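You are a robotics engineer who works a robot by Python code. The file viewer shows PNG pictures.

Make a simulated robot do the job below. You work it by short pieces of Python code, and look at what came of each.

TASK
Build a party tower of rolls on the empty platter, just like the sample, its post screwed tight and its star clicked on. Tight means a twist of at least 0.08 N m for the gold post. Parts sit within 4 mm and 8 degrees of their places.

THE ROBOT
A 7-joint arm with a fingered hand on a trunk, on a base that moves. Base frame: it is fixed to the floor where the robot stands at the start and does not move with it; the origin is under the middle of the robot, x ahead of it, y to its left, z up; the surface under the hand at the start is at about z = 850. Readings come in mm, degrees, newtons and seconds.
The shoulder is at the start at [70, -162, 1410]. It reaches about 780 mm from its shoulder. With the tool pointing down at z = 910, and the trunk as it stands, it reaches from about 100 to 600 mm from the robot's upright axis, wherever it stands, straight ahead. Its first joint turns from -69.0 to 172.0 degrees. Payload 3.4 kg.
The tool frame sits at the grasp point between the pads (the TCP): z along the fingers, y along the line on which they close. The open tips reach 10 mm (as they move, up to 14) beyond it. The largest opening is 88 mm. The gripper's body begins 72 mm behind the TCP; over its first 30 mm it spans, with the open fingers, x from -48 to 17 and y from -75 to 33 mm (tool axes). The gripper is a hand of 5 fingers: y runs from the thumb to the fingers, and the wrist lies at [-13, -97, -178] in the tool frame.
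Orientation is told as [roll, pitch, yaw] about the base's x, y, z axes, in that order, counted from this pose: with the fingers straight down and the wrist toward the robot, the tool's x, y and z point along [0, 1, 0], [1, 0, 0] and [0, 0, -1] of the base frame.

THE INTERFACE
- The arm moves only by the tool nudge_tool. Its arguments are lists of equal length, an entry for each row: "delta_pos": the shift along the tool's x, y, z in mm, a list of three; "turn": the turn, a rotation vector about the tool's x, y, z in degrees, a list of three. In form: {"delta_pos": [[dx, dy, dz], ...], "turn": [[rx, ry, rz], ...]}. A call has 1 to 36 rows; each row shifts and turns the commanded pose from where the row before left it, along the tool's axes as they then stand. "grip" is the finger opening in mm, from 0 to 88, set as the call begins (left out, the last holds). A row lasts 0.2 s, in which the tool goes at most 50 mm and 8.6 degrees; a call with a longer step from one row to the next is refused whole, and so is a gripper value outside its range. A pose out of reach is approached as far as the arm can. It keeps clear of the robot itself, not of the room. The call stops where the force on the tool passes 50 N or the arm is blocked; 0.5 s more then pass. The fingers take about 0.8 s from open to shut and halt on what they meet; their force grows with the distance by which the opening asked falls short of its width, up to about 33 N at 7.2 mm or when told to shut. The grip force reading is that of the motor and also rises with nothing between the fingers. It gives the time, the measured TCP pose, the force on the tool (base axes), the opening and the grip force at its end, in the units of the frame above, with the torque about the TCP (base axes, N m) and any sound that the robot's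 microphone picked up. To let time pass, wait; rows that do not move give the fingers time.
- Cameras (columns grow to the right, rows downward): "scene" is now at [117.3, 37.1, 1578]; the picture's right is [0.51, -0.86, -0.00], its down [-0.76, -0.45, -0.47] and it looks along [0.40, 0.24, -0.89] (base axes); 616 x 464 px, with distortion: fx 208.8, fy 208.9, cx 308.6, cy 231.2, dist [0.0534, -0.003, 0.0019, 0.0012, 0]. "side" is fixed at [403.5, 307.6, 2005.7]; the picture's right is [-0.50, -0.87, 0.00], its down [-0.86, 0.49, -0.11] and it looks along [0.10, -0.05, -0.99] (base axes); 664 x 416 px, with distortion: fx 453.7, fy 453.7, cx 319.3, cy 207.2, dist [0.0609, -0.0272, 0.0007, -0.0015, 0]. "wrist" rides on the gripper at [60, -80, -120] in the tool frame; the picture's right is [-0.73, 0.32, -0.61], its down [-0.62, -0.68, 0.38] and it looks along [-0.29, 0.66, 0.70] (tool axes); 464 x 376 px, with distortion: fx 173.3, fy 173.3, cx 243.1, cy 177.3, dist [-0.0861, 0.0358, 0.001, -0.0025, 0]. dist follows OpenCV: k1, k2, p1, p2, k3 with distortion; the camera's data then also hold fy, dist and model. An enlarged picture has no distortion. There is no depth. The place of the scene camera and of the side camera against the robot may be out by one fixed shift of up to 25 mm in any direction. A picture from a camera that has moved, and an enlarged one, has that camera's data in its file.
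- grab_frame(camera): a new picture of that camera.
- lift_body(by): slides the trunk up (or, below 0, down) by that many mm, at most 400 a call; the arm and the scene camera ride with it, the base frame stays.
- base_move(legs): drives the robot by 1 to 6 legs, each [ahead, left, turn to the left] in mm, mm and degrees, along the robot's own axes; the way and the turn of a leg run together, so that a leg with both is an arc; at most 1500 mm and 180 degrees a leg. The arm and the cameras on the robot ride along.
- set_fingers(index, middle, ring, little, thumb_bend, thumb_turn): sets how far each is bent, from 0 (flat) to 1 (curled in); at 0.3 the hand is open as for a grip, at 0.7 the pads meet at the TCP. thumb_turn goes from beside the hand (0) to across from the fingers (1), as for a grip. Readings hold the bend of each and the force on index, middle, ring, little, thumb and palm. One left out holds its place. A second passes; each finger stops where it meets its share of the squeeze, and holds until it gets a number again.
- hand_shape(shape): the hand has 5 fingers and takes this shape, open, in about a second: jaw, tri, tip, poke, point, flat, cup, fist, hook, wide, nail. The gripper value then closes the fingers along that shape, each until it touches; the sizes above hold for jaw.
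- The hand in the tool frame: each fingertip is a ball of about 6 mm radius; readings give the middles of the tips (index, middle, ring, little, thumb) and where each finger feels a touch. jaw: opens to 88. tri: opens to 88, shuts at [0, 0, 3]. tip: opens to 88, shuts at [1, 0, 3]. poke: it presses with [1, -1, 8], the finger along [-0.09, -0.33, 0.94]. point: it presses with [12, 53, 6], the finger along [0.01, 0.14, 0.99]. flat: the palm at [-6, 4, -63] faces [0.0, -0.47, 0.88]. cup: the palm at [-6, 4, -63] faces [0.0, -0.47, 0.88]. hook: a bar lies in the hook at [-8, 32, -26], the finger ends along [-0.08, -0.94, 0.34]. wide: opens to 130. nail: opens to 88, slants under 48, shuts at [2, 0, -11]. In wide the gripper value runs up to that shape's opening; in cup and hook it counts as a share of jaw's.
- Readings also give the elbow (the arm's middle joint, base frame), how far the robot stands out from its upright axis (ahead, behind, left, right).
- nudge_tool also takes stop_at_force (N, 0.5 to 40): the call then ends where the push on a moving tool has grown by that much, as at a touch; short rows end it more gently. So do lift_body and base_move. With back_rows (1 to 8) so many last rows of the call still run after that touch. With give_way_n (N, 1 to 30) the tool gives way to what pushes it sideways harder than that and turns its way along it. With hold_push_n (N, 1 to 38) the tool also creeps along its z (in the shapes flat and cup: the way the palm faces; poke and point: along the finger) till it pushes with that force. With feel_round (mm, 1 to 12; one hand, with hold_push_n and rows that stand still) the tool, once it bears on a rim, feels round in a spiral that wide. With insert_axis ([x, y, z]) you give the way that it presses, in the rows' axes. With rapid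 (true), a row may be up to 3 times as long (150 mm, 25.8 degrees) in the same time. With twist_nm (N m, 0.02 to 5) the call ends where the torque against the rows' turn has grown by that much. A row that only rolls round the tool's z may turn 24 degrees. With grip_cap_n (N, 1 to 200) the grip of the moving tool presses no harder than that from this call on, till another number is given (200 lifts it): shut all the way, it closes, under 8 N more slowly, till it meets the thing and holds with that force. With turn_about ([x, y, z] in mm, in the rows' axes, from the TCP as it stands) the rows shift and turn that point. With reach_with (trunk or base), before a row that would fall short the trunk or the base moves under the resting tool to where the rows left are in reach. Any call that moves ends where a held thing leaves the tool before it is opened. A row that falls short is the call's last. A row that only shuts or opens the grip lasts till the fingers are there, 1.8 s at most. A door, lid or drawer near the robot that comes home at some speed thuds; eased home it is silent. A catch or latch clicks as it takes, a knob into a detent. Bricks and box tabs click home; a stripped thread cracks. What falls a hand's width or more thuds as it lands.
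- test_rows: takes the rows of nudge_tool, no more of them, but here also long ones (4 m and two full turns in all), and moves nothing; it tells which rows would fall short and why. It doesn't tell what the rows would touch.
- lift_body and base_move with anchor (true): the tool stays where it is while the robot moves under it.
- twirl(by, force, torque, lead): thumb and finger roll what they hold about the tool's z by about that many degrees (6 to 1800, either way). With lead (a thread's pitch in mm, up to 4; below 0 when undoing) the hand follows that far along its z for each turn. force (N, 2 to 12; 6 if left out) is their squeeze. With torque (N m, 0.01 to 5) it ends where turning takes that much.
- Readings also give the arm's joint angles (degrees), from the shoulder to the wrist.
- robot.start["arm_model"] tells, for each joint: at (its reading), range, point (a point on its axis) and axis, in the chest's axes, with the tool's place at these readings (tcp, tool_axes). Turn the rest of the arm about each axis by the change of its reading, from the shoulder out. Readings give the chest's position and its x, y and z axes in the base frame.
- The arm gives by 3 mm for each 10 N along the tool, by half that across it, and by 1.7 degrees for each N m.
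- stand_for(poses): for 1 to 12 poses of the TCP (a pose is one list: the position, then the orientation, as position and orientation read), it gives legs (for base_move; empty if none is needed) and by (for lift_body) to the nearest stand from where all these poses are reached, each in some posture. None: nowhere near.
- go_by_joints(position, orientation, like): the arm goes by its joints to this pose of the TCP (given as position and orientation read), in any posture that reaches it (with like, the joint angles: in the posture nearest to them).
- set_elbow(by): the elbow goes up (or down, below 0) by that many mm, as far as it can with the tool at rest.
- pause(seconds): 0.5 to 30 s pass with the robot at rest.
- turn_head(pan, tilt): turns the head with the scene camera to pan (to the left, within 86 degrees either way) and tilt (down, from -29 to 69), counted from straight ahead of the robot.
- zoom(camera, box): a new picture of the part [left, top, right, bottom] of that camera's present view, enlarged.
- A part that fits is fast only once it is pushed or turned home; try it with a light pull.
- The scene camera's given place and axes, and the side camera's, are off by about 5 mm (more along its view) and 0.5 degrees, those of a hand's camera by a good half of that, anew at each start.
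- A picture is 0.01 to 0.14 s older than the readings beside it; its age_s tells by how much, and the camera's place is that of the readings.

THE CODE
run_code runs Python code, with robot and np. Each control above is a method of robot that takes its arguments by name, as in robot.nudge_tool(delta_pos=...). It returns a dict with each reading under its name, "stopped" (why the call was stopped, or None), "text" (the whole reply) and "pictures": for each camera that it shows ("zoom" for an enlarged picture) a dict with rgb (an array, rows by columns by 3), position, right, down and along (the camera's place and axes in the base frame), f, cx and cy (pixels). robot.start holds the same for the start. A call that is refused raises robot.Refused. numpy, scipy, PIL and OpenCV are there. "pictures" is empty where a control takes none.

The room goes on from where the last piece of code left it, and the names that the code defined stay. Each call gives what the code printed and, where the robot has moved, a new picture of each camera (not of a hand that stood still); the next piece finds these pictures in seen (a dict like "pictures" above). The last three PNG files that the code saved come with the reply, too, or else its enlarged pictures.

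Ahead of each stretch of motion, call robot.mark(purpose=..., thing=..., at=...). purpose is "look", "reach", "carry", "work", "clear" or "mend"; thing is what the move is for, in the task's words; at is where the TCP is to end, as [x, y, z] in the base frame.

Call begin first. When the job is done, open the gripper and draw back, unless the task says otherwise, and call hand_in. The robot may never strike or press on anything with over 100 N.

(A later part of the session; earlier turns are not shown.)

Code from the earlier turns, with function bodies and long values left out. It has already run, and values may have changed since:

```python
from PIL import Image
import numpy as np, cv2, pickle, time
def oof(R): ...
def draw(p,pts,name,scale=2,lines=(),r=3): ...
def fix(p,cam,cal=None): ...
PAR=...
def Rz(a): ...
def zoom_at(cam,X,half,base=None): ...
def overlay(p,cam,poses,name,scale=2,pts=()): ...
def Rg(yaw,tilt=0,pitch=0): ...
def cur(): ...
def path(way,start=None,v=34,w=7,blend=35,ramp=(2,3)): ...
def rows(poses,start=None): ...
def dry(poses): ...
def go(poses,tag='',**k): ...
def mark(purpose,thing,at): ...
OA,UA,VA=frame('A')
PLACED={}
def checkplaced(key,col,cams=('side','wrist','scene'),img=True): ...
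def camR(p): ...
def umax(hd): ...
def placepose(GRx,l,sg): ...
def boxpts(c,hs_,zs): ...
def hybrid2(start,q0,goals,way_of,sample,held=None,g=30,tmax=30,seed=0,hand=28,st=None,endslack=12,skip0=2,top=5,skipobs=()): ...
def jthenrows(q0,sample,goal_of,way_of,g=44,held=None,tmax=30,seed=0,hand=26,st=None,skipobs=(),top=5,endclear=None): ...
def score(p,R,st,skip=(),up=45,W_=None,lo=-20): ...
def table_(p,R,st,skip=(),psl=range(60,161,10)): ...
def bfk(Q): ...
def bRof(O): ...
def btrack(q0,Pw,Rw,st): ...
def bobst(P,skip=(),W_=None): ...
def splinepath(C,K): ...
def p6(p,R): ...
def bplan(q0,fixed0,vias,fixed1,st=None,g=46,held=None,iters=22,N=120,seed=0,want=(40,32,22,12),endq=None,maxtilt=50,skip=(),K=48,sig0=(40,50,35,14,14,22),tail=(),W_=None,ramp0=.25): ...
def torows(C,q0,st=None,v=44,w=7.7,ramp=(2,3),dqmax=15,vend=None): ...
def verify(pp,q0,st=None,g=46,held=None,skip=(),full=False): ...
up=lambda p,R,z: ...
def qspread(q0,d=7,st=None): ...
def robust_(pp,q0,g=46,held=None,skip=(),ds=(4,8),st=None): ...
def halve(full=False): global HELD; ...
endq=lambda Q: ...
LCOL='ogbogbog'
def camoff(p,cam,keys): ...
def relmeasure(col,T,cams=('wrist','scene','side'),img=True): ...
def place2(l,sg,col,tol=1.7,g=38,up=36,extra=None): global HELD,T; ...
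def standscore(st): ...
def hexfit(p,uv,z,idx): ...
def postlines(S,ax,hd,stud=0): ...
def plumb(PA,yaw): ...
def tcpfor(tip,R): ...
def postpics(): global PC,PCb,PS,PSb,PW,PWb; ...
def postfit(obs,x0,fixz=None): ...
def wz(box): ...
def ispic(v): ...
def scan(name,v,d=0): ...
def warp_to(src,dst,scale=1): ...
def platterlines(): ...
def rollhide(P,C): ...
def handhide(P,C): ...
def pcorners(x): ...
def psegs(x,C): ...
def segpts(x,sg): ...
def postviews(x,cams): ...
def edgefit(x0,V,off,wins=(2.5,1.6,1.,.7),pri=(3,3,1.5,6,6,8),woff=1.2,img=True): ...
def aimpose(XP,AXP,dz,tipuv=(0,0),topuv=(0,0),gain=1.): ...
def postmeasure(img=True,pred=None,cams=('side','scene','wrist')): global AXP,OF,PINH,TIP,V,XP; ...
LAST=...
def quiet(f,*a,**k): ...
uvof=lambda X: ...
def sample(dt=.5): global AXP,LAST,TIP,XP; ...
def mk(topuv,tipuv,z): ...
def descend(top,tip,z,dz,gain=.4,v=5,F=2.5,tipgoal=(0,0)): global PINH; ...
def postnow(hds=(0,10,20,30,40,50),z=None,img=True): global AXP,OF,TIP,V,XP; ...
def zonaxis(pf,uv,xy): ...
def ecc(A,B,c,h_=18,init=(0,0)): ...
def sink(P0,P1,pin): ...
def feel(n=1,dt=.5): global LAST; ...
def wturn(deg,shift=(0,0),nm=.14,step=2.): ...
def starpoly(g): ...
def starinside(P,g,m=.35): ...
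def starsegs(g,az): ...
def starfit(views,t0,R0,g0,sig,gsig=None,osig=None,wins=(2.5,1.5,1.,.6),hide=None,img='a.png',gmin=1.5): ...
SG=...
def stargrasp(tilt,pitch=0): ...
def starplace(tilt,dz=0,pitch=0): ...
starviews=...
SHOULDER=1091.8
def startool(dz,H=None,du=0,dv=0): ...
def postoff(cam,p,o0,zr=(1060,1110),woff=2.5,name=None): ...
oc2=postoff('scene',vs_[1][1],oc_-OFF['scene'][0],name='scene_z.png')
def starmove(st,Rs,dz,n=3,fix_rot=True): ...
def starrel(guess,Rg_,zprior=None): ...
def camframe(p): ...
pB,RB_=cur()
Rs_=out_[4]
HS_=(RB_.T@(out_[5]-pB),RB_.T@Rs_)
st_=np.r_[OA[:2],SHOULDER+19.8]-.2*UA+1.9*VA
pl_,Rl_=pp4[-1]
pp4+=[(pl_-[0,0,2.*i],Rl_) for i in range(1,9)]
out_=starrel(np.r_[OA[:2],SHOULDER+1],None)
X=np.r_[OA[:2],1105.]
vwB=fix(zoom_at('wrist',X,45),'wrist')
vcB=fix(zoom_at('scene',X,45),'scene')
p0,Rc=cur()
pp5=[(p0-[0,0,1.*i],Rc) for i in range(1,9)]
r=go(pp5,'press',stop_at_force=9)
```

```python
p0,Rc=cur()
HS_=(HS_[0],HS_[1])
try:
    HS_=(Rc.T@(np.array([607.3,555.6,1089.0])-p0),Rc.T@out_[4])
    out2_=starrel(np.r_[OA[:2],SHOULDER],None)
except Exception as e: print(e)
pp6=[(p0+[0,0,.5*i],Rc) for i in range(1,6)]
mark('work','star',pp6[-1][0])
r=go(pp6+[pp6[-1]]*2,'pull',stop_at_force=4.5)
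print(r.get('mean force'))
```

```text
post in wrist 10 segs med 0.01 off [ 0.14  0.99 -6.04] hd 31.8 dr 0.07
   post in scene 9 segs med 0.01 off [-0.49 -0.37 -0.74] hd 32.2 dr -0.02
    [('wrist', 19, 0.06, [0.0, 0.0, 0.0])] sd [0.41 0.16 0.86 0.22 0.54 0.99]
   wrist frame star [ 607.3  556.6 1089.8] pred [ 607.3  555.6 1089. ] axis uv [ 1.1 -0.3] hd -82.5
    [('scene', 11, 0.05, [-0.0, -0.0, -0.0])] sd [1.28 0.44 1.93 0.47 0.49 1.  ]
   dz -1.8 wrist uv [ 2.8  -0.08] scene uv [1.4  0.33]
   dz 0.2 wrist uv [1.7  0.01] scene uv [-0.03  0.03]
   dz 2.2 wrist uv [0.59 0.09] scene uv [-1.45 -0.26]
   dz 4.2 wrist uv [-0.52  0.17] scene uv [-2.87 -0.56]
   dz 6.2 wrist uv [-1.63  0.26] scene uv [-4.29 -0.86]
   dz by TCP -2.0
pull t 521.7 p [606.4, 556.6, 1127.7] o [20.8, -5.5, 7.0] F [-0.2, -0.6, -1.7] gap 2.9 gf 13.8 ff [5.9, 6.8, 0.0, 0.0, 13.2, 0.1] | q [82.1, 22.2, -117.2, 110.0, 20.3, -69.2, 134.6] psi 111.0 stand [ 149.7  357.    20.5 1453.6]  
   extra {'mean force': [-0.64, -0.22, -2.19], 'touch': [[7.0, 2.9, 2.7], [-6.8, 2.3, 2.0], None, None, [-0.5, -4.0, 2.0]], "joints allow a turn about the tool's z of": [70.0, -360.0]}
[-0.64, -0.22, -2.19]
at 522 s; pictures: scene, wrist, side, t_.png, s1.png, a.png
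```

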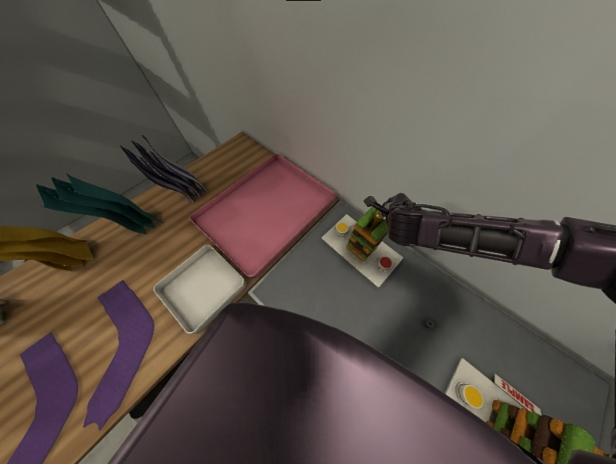

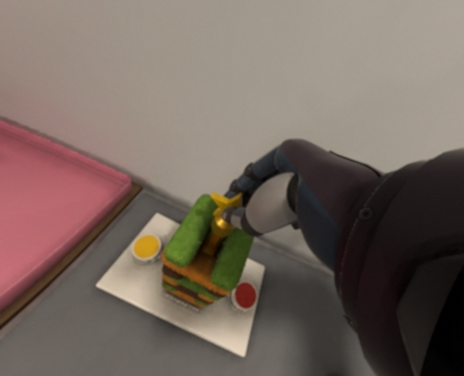

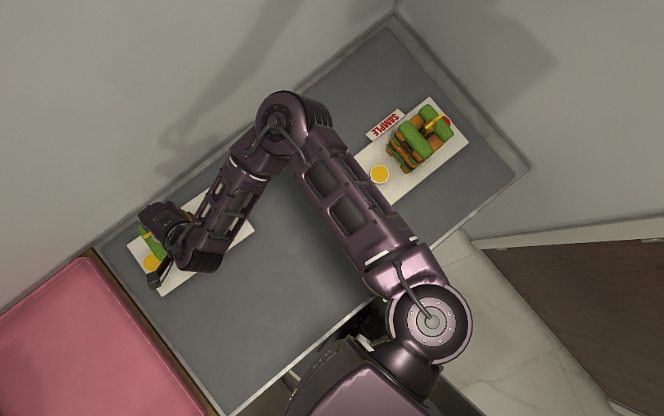

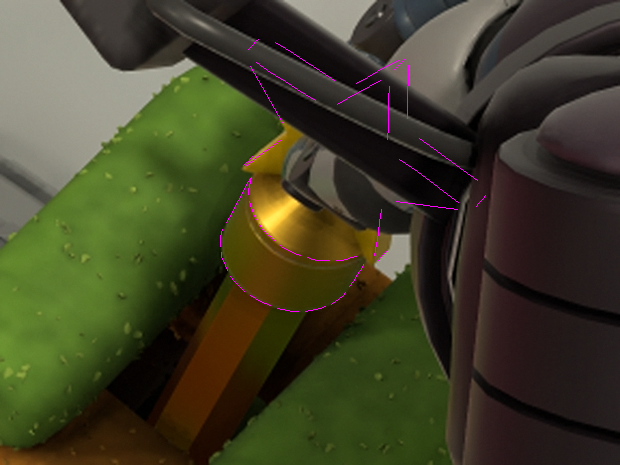

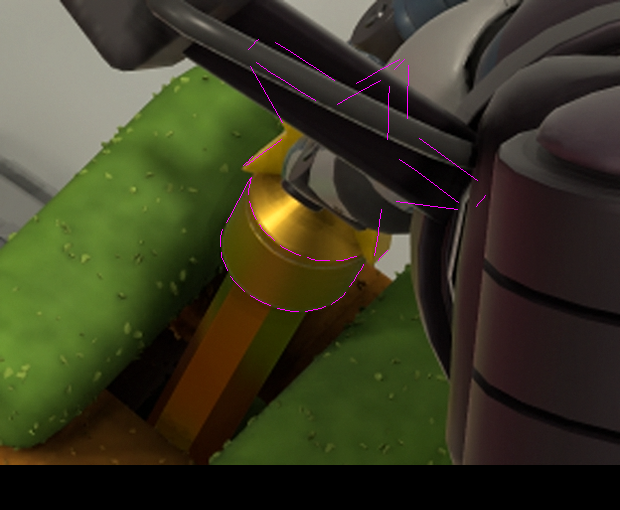

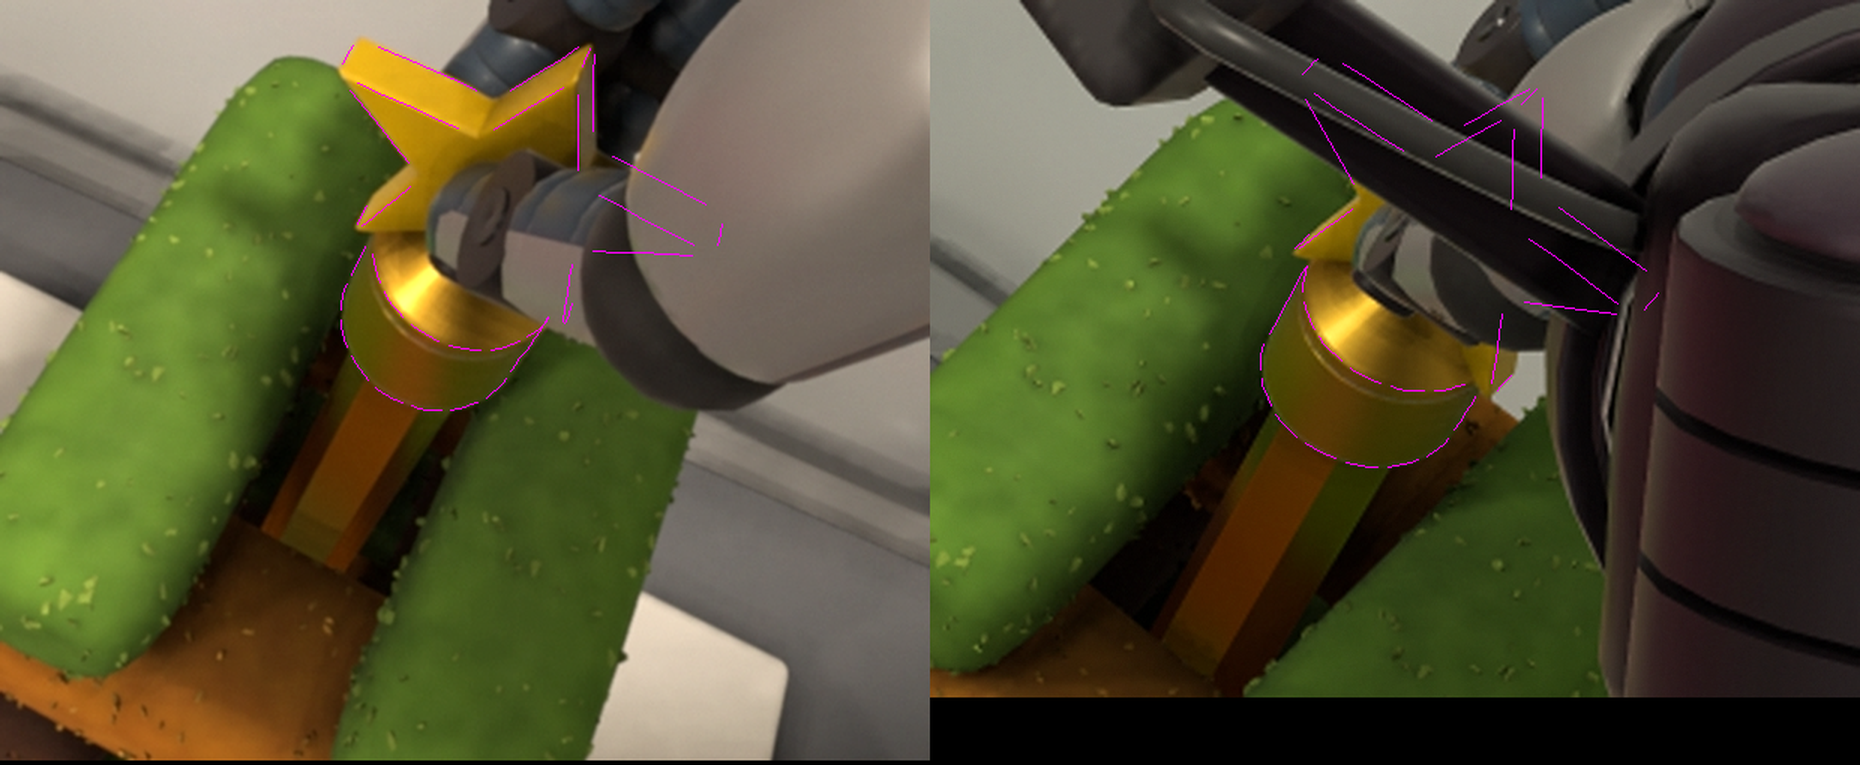

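```python
p0,Rc=cur()
cands=[]
for end,yaw in (((470,400,1220),35),((450,380,1200),45),((440,330,1180),50),((480,350,1220),40)):
    way=[(p0+[0,0,75],Rc),(np.array(end,float),Rg(yaw,20,0))]
    pp7=path(way,v=34,w=7,blend=25)
    print(end,yaw,len(pp7))
    qs_,c_=verify(pp7,LAST['joint angles'],None,44,None,('star',),False)
    cands.append(pp7)
    # shadow of the arm on the side camera: distance of elbow and wrist from the sight line to the tower
for p_,R__ in cands[1]: print(np.round(p_,1),np.round(oof(R__),1))
dry(cands[1])
```

```text
(470, 400, 1220) 35 11
11 rows len 262 arm 165 wallB 2 hand 28 post 0 self 50 joint -11 dq 7 q6 57 qend [ 101.   59. -129.  155.   23.  -57.  109.]
(450, 380, 1200) 45 12
12 rows len 288 arm 165 wallB 2 hand 28 post 0 self 32 joint -10 dq 7 q6 45 qend [ 102.   65. -137.  154.   18.  -45.   98.]
(440, 330, 1180) 50 13
13 rows len 333 arm 166 wallB 2 hand 28 post 0 self 50 joint -8 dq 12 q6 34 qend [ 104.   83. -144.  152.   29.  -34.   68.]
(480, 350, 1220) 40 12
12 rows len 296 arm 165 wallB 2 hand 28 post 0 self 63 joint -9 dq 9 q6 42 qend [ 112.   77. -139.  153.   35.  -42.   82.]
[ 606.4  556.6 1138.3] [20.8 -5.5  7. ]
[ 606.4  556.6 1159.4] [20.8 -5.5  7. ]
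[ 604.7  554.7 1190.8] [20.8 -5.4  7.4]
[ 586.6  534.3 1202.4] [20.5 -4.9 11.8]
[ 565.6  510.5 1202. ] [20.2 -4.1 16.9]
[ 544.6  486.8 1201.6] [20.  -3.4 22.1]
[ 523.6  463.1 1201.3] [19.9 -2.7 27.2]
[ 502.5  439.3 1200.9] [19.9 -1.9 32.3]
[ 481.5  415.6 1200.5] [19.9 -1.1 37.4]
[ 465.8  397.8 1200.3] [19.9 -0.6 41.2]
[ 455.3  385.9 1200.1] [20.  -0.2 43.7]
[ 450.  380. 1200.] [20.  0. 45.]
would fall short: row 8, 9, 10, 11, 12 (row 8: joint 4 at its end (1 is at the shoulder); short by 15.0 mm and 2.0 degrees; the last pose is in reach with the trunk moved by -300.0 mm; with reach_with the robot looks for a place from which the rows are in reach)
at 522 s; pictures: scene, wrist, side
```

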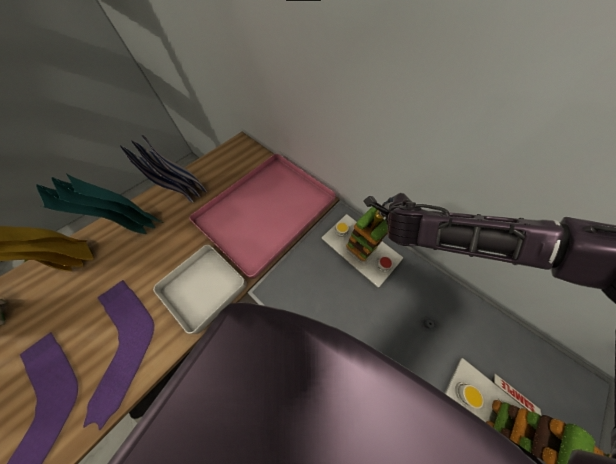

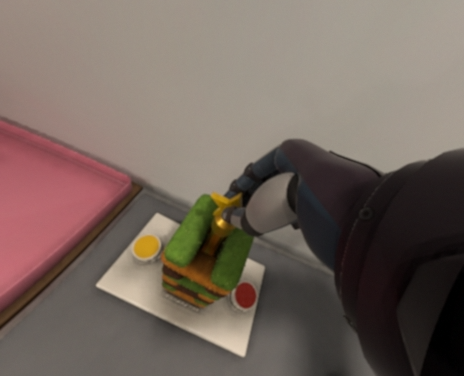

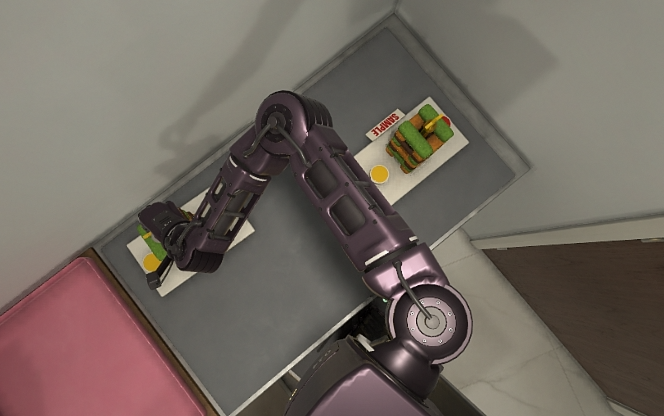

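```python
cands=[]
for mid_,end,yaw in (((600,470,1190),(570,340,1110),50),((600,460,1195),(580,330,1150),45),((595,470,1190),(550,330,1090),55)):
    way=[(p0+[0,0,72],Rc),(np.array(mid_,float),Rg(7+(yaw-7)*.4,22,-3)),(np.array(end,float),Rg(yaw,22,0))]
    pp7=path(way,v=34,w=7,blend=25)
    print(end,yaw,len(pp7))
    qs_,c_=verify(pp7,LAST['joint angles'],None,44,None,('star',),len(cands)==0)
    cands.append(pp7)
    print(robot.test_rows(**rows(pp7))['text'])
```

```text
(570, 340, 1110) 50 12
12 rows len 290 arm 166 wallB 2 hand 28 post 0 self 70 joint 0 dq 10 q6 5 qend [ 100.   62. -147.  117.   26.   -5.   81.]
0 [ 606.  557. 1138.] [21. -6.  7.] [  83.   22. -117.  111.   22.  -70.  134.] 168 wallB 28 post 70
1 [ 606.  557. 1160.] [21. -6.  7.] [  86.   23. -116.  114.   25.  -71.  133.] 166 wallB 46 post 71
2 [ 606.  552. 1191.] [21. -5.  8.] [  90.   25. -114.  117.   29.  -71.  131.] 166 wallB 76 post 75
3 [ 604.  522. 1196.] [21. -4. 14.] [  92.   33. -116.  122.   27.  -64.  126.] 176 wallB 86 post 87
4 [ 601.  491. 1192.] [22. -4. 20.] [  94.   41. -119.  125.   26.  -54.  120.] 192 wallB 91 post 99
5 [ 598.  460. 1183.] [22. -3. 26.] [  95.   48. -123.  126.   24.  -45.  113.] 192 wallB 98 post 109
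6 [ 592.  433. 1167.] [22. -2. 31.] [  95.   53. -127.  126.   22.  -36.  107.] 190 wallB 106 post 115
7 [ 585.  407. 1151.] [22. -2. 37.] [  96.   57. -132.  124.   21.  -27.  101.] 189 wallB 109 s8- 120
8 [ 579.  380. 1135.] [22. -1. 42.] [  98.   59. -138.  122.   21.  -18.   95.] 187 wallB 118 s8- 123
9 [ 575.  360. 1122.] [22. -0. 46.] [  99.   61. -142.  120.   22.  -12.   89.] 185 wallB 128 s8- 125
10 [ 572.  347. 1114.] [22. -0. 49.] [ 100.   61. -145.  118.   24.   -7.   84.] 184 wallB 137 s8- 126
11 [ 570.  340. 1110.] [22.  0. 50.] [ 100.   62. -147.  117.   26.   -5.   81.] 184 wallB 141 s8- 126
every row is in reach
fingertips at the last pose, as now bent (base frame): [[569.0, 349.0, 1112.0], [577.0, 340.0, 1107.0], [599.0, 310.0, 1155.0], [606.0, 303.0, 1155.0], [565.0, 334.0, 1110.0]]
(580, 330, 1150) 45 12
12 rows len 285 arm 166 wallB 2 hand 28 post 0 self 70 joint -2 dq 14 q6 10 qend [ 110.   67. -149.  122.   54.  -10.   57.]
every row is in reach
fingertips at the last pose, as now bent (base frame): [[579.0, 339.0, 1152.0], [587.0, 330.0, 1148.0], [606.0, 298.0, 1196.0], [613.0, 290.0, 1196.0], [574.0, 324.0, 1151.0]]
(550, 330, 1090) 55 13
13 rows len 313 arm 166 wallB 2 hand 28 post 0 self 70 joint 0 dq 10 q6 2 qend [  96.   62. -147.  116.   19.   -2.   81.]
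every row is in reach
fingertips at the last pose, as now bent (base frame): [[548.0, 339.0, 1092.0], [557.0, 331.0, 1087.0], [581.0, 303.0, 1135.0], [589.0, 296.0, 1135.0], [545.0, 323.0, 1090.0]]
at 522 s; pictures: scene, wrist, side
```

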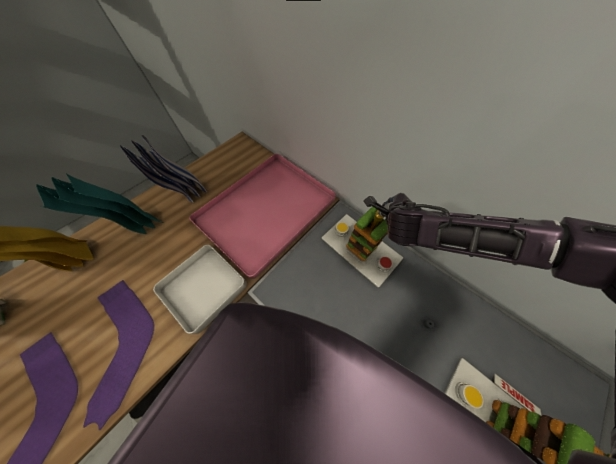

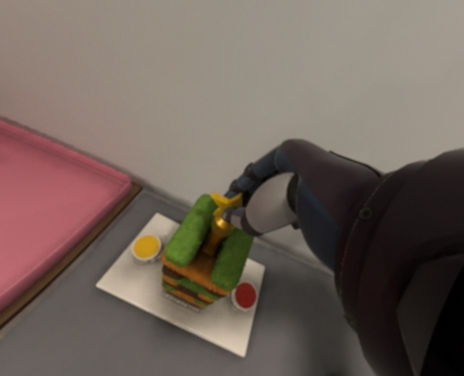

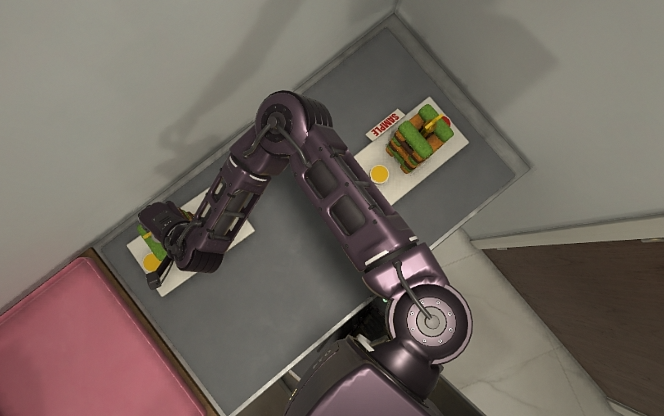

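```python
way=[(p0+[0,0,72],Rc),(np.array([600,470,1192.]),Rg(23,22,-3)),(np.array([580,375,1145.]),Rg(40,22,0))]
pp7=path(way,v=34,w=7,blend=25)
qs_,c_=verify(pp7,LAST['joint angles'],None,44,None,('star',),False)
tr_=robot.test_rows(**rows(pp7))['text']; print(tr_)
assert 'every row is in reach' in tr_
mark('clear','star',pp7[-1][0])
r=go([(p0,Rc)]*3+pp7,'release',grip=48)
```

```text
11 rows len 243 arm 166 wallB 2 hand 27 post 0 self 70 joint 8 dq 9 q6 20 qend [ 101.   61. -139.  124.   25.  -20.   93.]
every row is in reach
fingertips at the last pose, as now bent (base frame): [[580.0, 384.0, 1147.0], [587.0, 374.0, 1142.0], [603.0, 341.0, 1191.0], [609.0, 332.0, 1190.0], [574.0, 370.0, 1146.0]]
release t 526.4 p [579.6, 375.2, 1146.4] o [22.0, -0.2, 39.8] F [-0.3, -0.5, 0.7] gap 47.9 gf 0.0 ff [0.1, 0.0, 0.0, 0.0, 0.0, 0.0] | q [91.6, 63.9, -126.9, 123.5, 35.7, -23.7, 79.3] psi 110.0 stand [ 148.3  355.2   20.5 1456.2]  
   extra {"joints allow a turn about the tool's z of": [160.0, -20.0]}
at 526 s; pictures: scene, wrist, side
```

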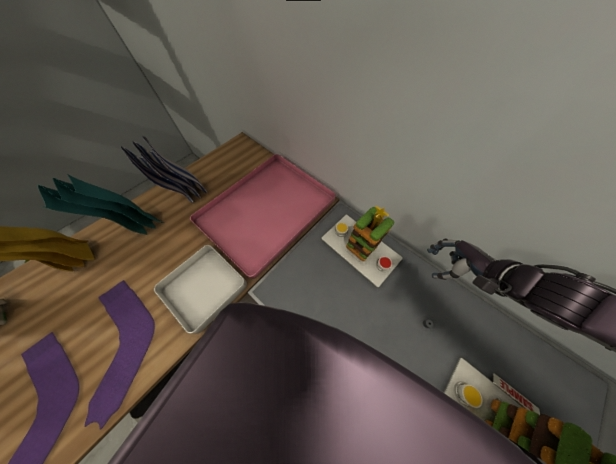

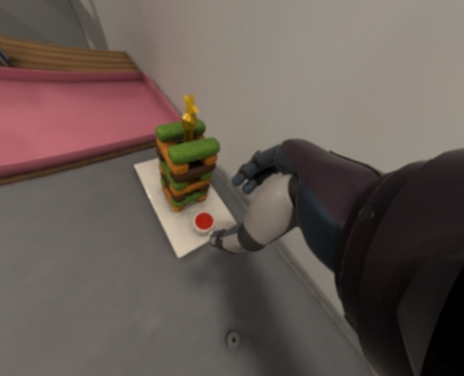

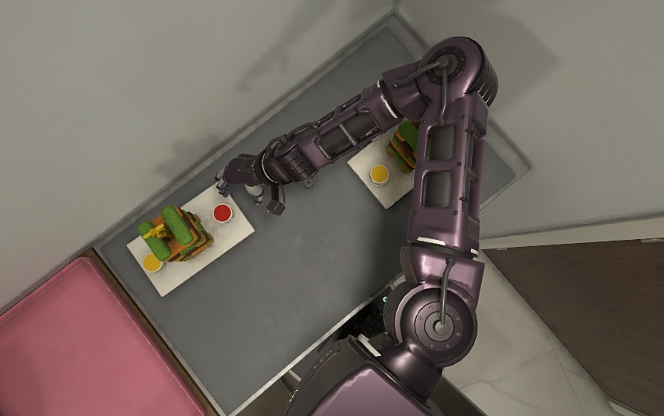

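```python
t0_=np.r_[OA[:2],SHOULDER]; R0_=Rz(PAR['Ah']-90)
vv=starviews(t0_+[0,0,25],('side','scene','wrist'),45)
ow,_=camoff(zoom_at('wrist',np.r_[OA[:2],1030],90),'wrist',[k for k in PLACED if int(k[1])>=5]); print(ow)
vv[2]=('wrist',vv[2][1],ow); vv[1]=('scene',vv[1][1],oc2)
tf_,Rf_,_=starfit(vv,t0_,R0_,SG,[1.5,1.5,1.5,3,3,4],None,[.3,.3,2],wins=(2.5,1.6,1.,.6),hide=None,img='a.png')
print('star uv',np.round((tf_[:2]-OA[:2])@np.c_[UA,VA][:2],2),'dz',round(tf_[2]-SHOULDER,2),'axis',np.round(np.degrees(Rf_[:,2]@np.c_[UA,VA]),1),'heading vs V',round(np.degrees(np.arctan2(Rf_[1,0],Rf_[0,0]))-(PAR['Ah']-90),1))
ims=[]
for c_ in ('side','scene','wrist'):
    p_=zoom_at(c_,np.r_[OA[:2],1000],170); im=Image.fromarray(np.clip(p_['rgb']*1.2,0,255).astype('uint8')); im=im.resize((900,int(900*im.height/im.width)),Image.LANCZOS); ims.append(im)
cv=Image.new('RGB',(1800,1400))
cv.paste(ims[0],(0,0)); cv.paste(ims[1],(900,0)); cv.paste(ims[2],(0,680))
p_=robot.zoom(camera='scene',box=[430,345,616,464])['pictures']['zoom']; im=Image.fromarray(np.clip(p_['rgb']*1.3,0,255).astype('uint8')); cv.paste(im.resize((900,int(900*im.height/im.width)),Image.LANCZOS),(900,700))
cv.save('b.png')
print(PLACED.keys()); print(LCOL)
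```

```text
[-0.88 -0.5  -1.08]
    [('side', 34, 0.05, [-0.2, -0.1, -0.1]), ('scene', 32, 0.1, [0.1, 0.1, 0.1]), ('wrist', 35, 0.12, [0.8, 0.7, -2.1])] sd [0.36 0.27 0.7  0.14 0.14 0.27]
star uv [-0.24 -0.12] dz 0.2 axis [-0.1 -0. ] heading vs V -0.7
dict_keys(['s1-', 's1+', 's2-', 's2+', 's3-', 's3+', 's4-', 's4+', 's5-', 's5+', 's6-', 's6+', 's7-', 's7+', 's8-', 's8+'])
ogbogbog
at 526 s; pictures: t_.png, a.png, b.png
```

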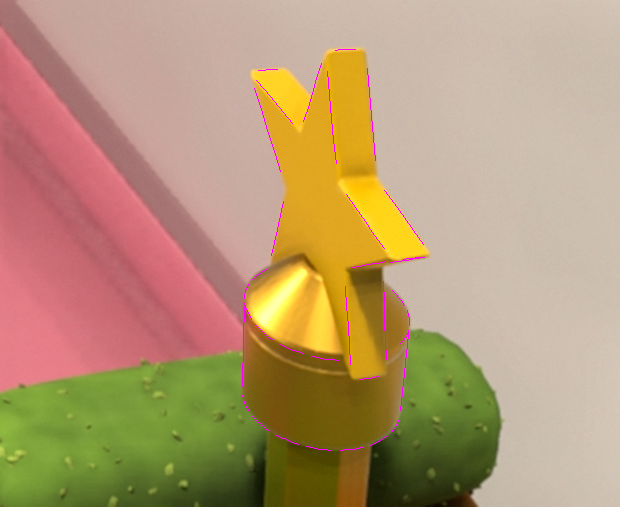

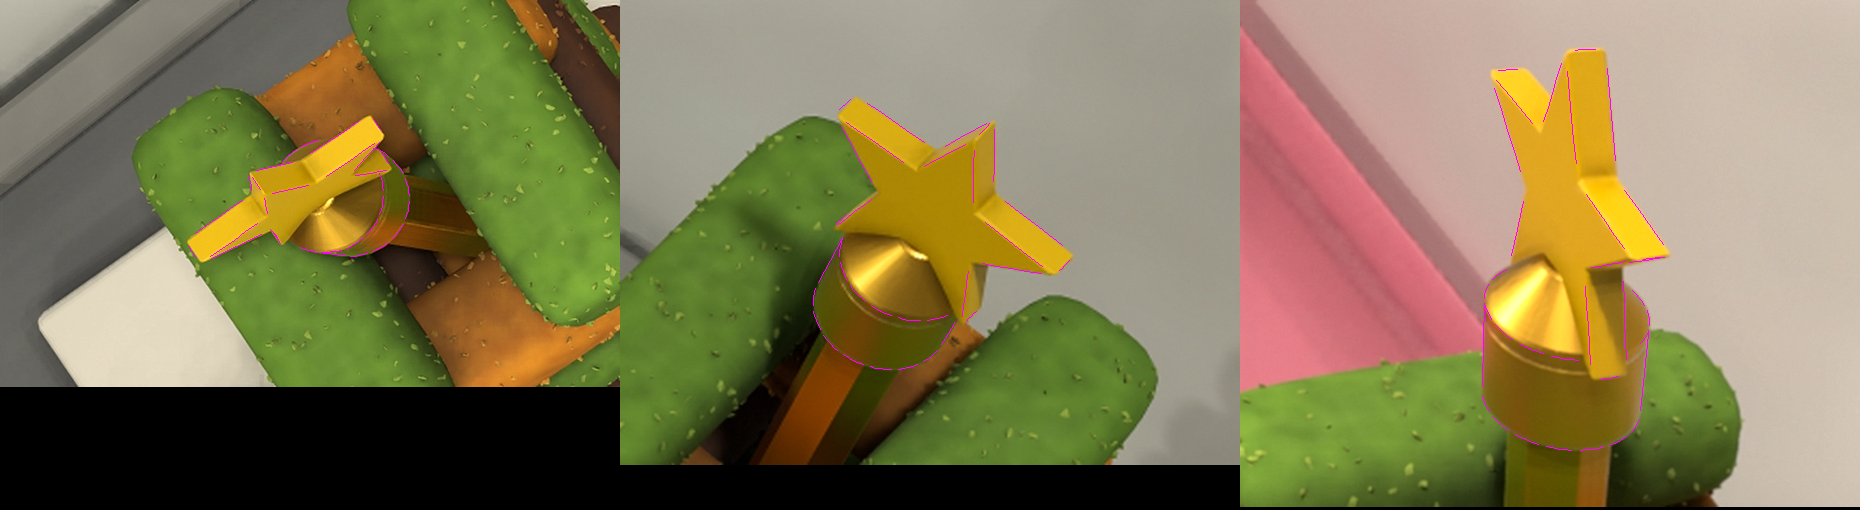

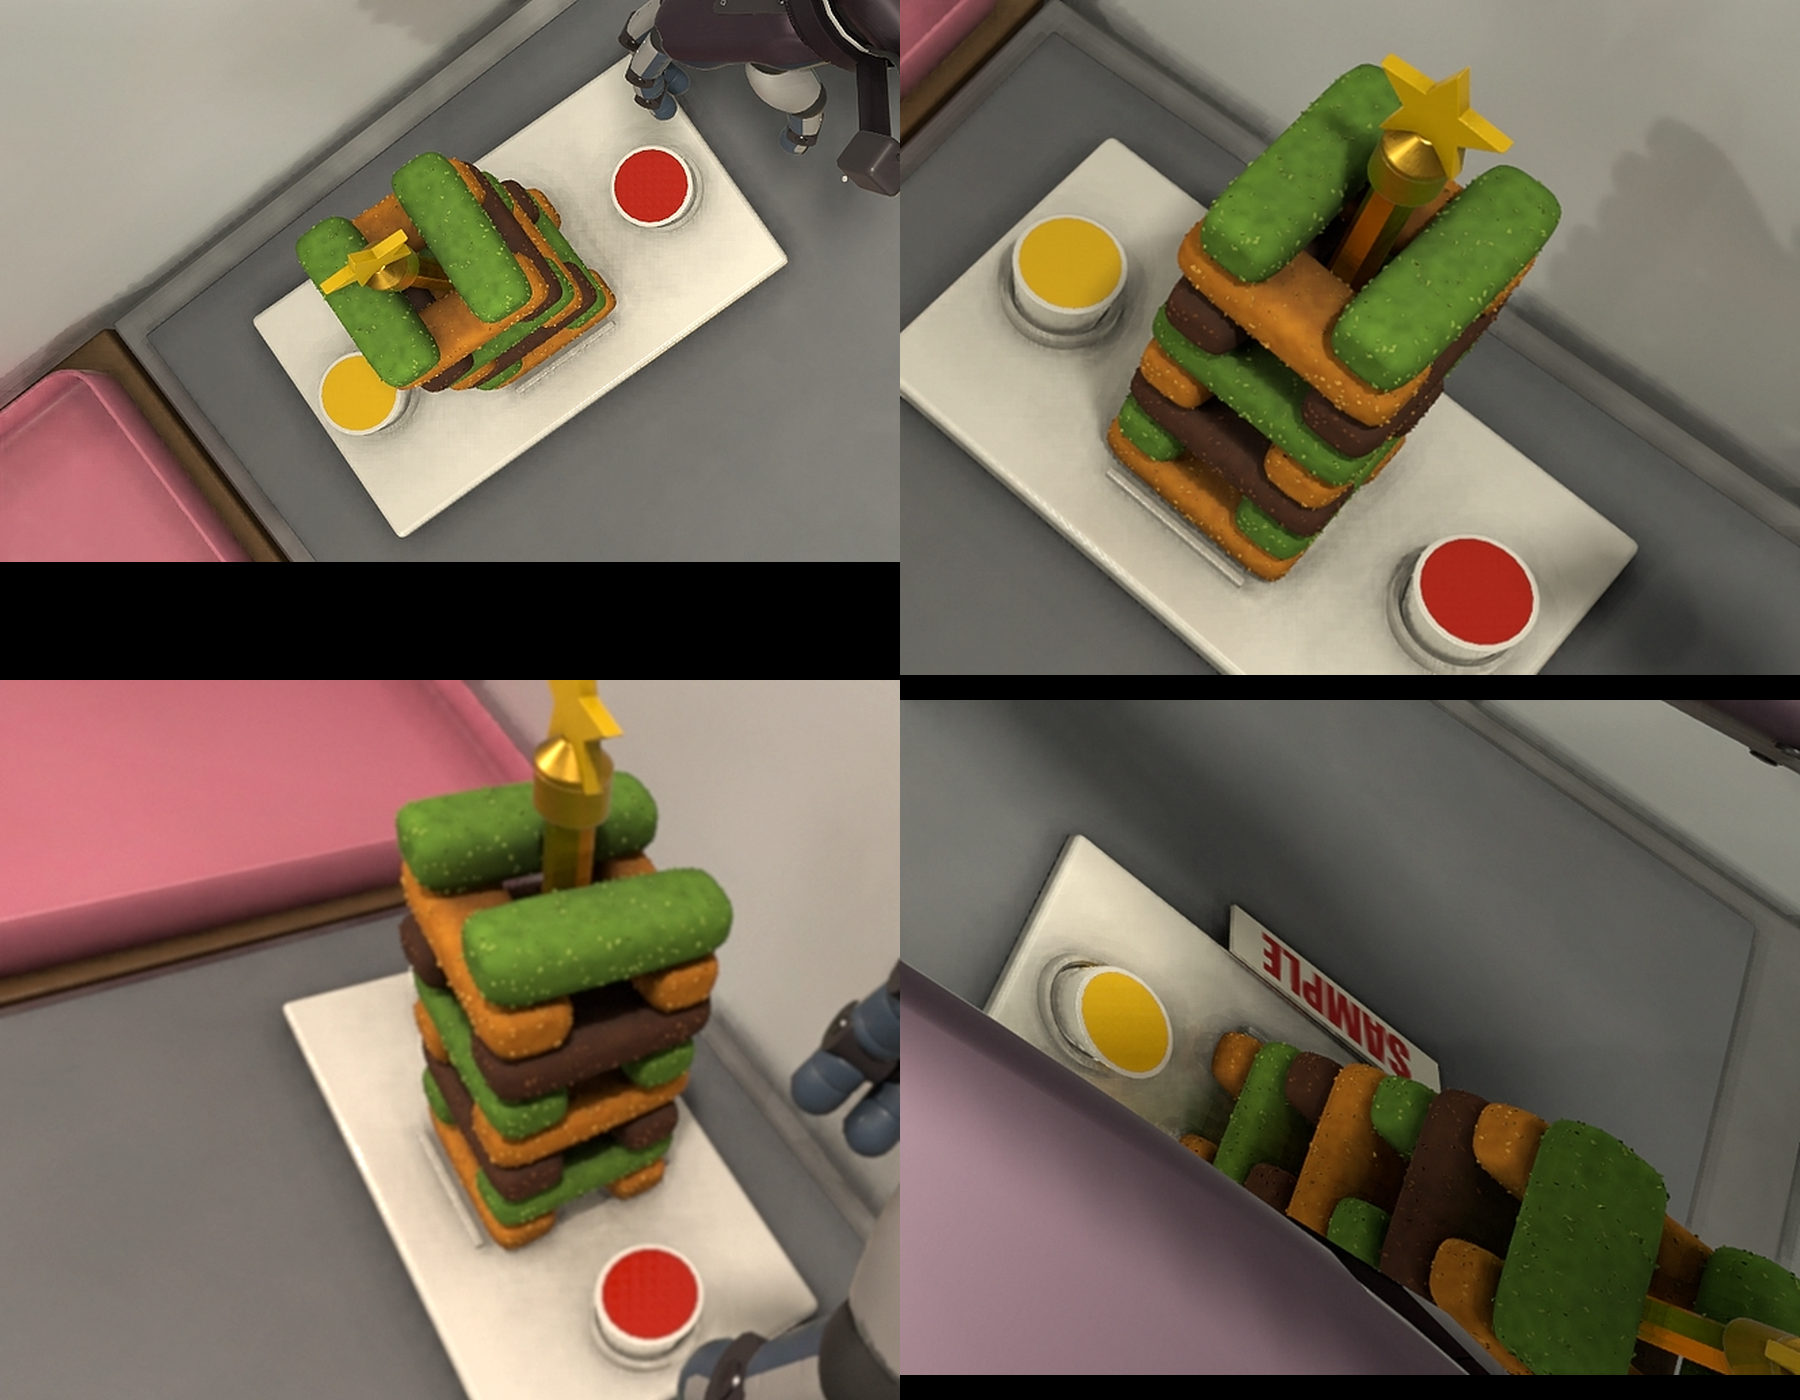

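```python
for k in PLACED:
    try: checkplaced(k,LCOL[int(k[1])-1],('side','scene','wrist') if int(k[1])>=7 else ('scene','wrist'),False)
    except Exception as e: print(k,e)
ims=[]
for c_ in ('side','scene'):
    p_=zoom_at(c_,np.r_[OA[:2],980],170); overlay(p_,c_,list(PLACED.values()),c_+'_o.png',1.6)
postoff('scene',fix(zoom_at('scene',np.r_[OA[:2],1085],45),'scene'),oc2,woff=.5)
try:
    p_=zoom_at('side',np.r_[OA[:2],870],190); draw(fix(p_,'side'),[],'c.png',1.8,platterlines())
except Exception as e: print(e)
```

```text
placed s1- scene [-0.    0.18 -0.   -0.52] 0.63 155
  placed s1- wrist [-0.76  0.13 -0.01 -0.86] 0.54 191
  placed s1+ scene [ 5.4  -0.49  0.05 -5.02] 0.28 69
  placed s1+ wrist [-1.03 -0.49 -0.01  0.01] 0.25 211
  placed s2- scene [0.82 0.27 0.01 1.96] 0.49 132
  placed s2- wrist [ 0.33 -0.58 -0.01  1.88] 0.67 157
  placed s2+ scene [-0.02 -0.13 -0.01  0.06] 0.41 114
  placed s2+ wrist [-0.67 -1.81 -0.03 -2.92] 0.45 130
  placed s3- scene [ 0.51 -0.31 -0.   -0.68] 0.6 147
  placed s3- wrist [-0.2  -0.41 -0.02 -0.94] 0.57 166
  placed s3+ scene [-1.88 -0.03 -0.01  3.22] 0.35 109
  placed s3+ wrist [-0.69 -0.28 -0.03 -1.46] 0.45 104
  placed s4- scene [-0.21  1.16  0.    2.43] 0.54 103
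  placed s4- wrist [-1.4  -1.46 -0.02 -0.48] 0.49 293
  placed s4+ scene [ 0.26 -0.64 -0.   -1.09] 0.4 104
  placed s4+ wrist [-0.47 -1.68 -0.02 -1.  ] 0.3 99
  placed s5- scene [-0.57 -0.31 -0.03 -0.54] 0.57 152
  placed s5- wrist [-0.85 -0.88 -0.01 -0.75] 0.65 143
  placed s5+ scene [0.2  0.67 0.01 0.65] 0.07 69
  placed s5+ wrist [-1.27 -0.51 -0.03 -1.31] 0.59 80
  placed s6- scene [ 0.37 -0.26 -0.    0.96] 0.4 149
  placed s6- wrist [-0.26 -1.59 -0.04  1.09] 0.83 125
  placed s6+ scene [-0.96  3.08 -0.01  5.86] 0.73 54
  placed s6+ wrist [-1.87  1.41  0.02  3.39] 0.48 100
  placed s7- side [-0.27 -0.23  0.   -0.17] 0.57 196
  placed s7- scene [-0.45 -0.42  0.04  0.1 ] 0.75 161
  placed s7- wrist [-1.53 -1.45 -0.01  0.37] 0.73 136
  placed s7+ side [-0.22 -0.45 -0.   -0.51] 0.36 145
  placed s7+ scene [-0.53 -0.11 -0.01  1.3 ] 0.17 95
  placed s7+ wrist [-2.69 -1.28 -0.05  1.03] 0.4 104
  placed s8- side [ 0.63  1.3  -0.03 -1.34] 0.9 217
  placed s8- scene [ 0.09  1.   -0.01 -1.24] 0.96 185
  placed s8- wrist [-0.34 -0.92  0.08 -1.22] 0.73 215
  placed s8+ side [ 1.36 -1.08 -0.04  0.13] 0.89 192
  placed s8+ scene [ 0.94 -1.48 -0.02  0.08] 0.77 169
  placed s8+ wrist [ 0.48 -2.96 -0.22  0.5 ] 0.57 193
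   post in scene 9 segs med 0.05 off [-0.5  -0.32 -0.74] hd 32.8 dr -0.07
at 526 s; pictures: side_o.png, scene_o.png, c.png
```

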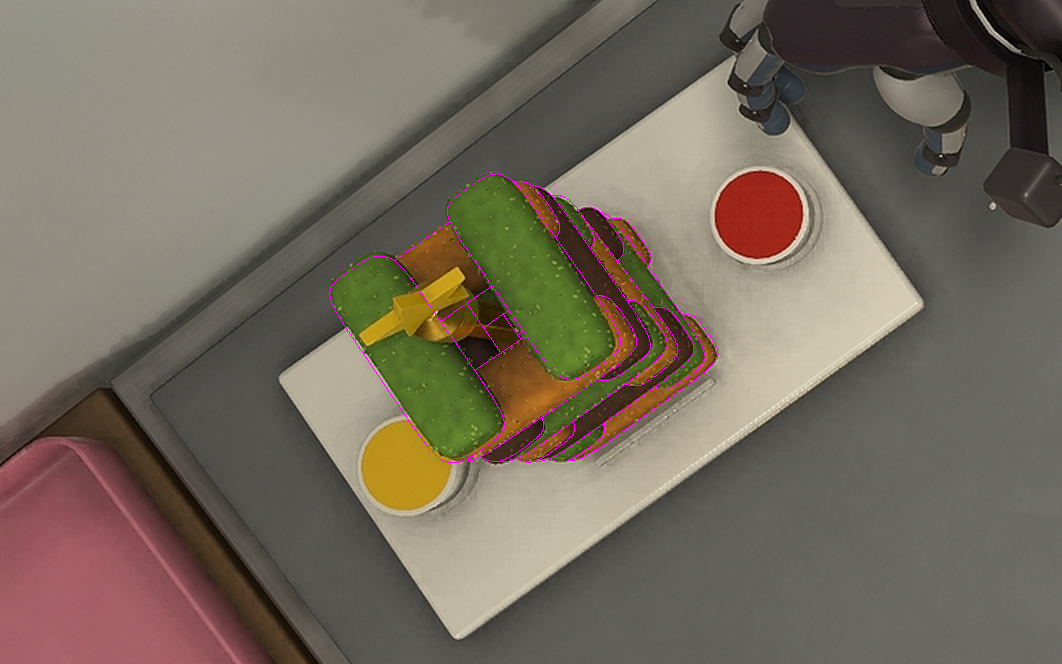

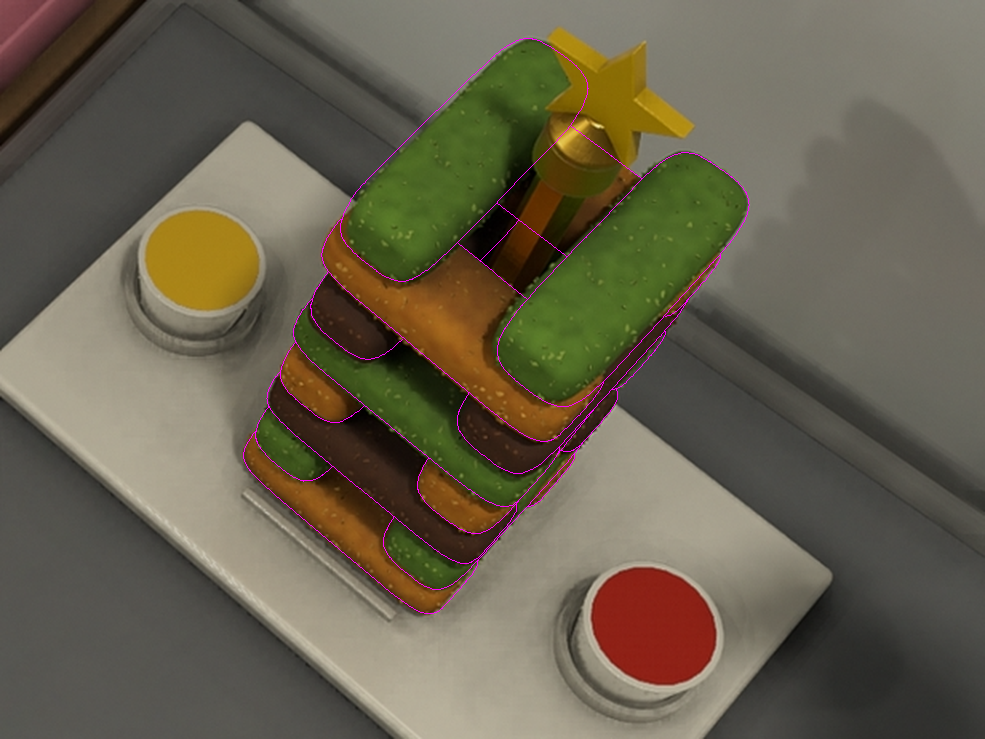

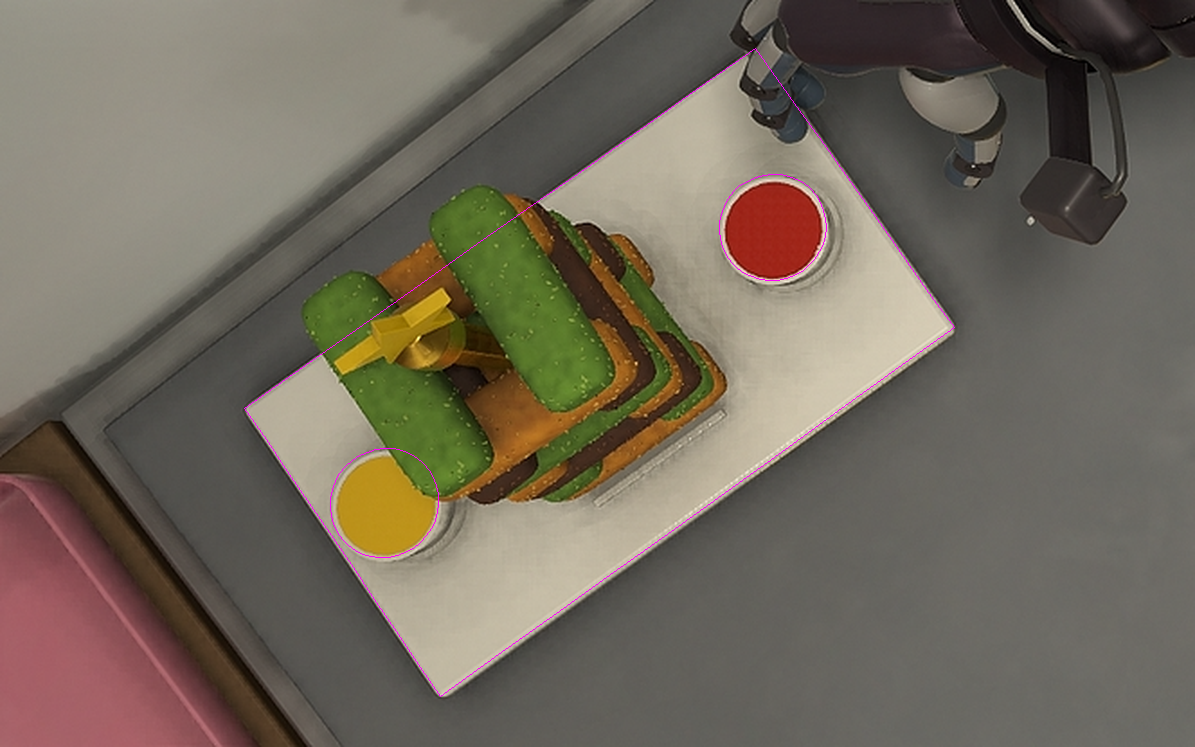

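Request:
hand_in()

```text
Handed in.
```

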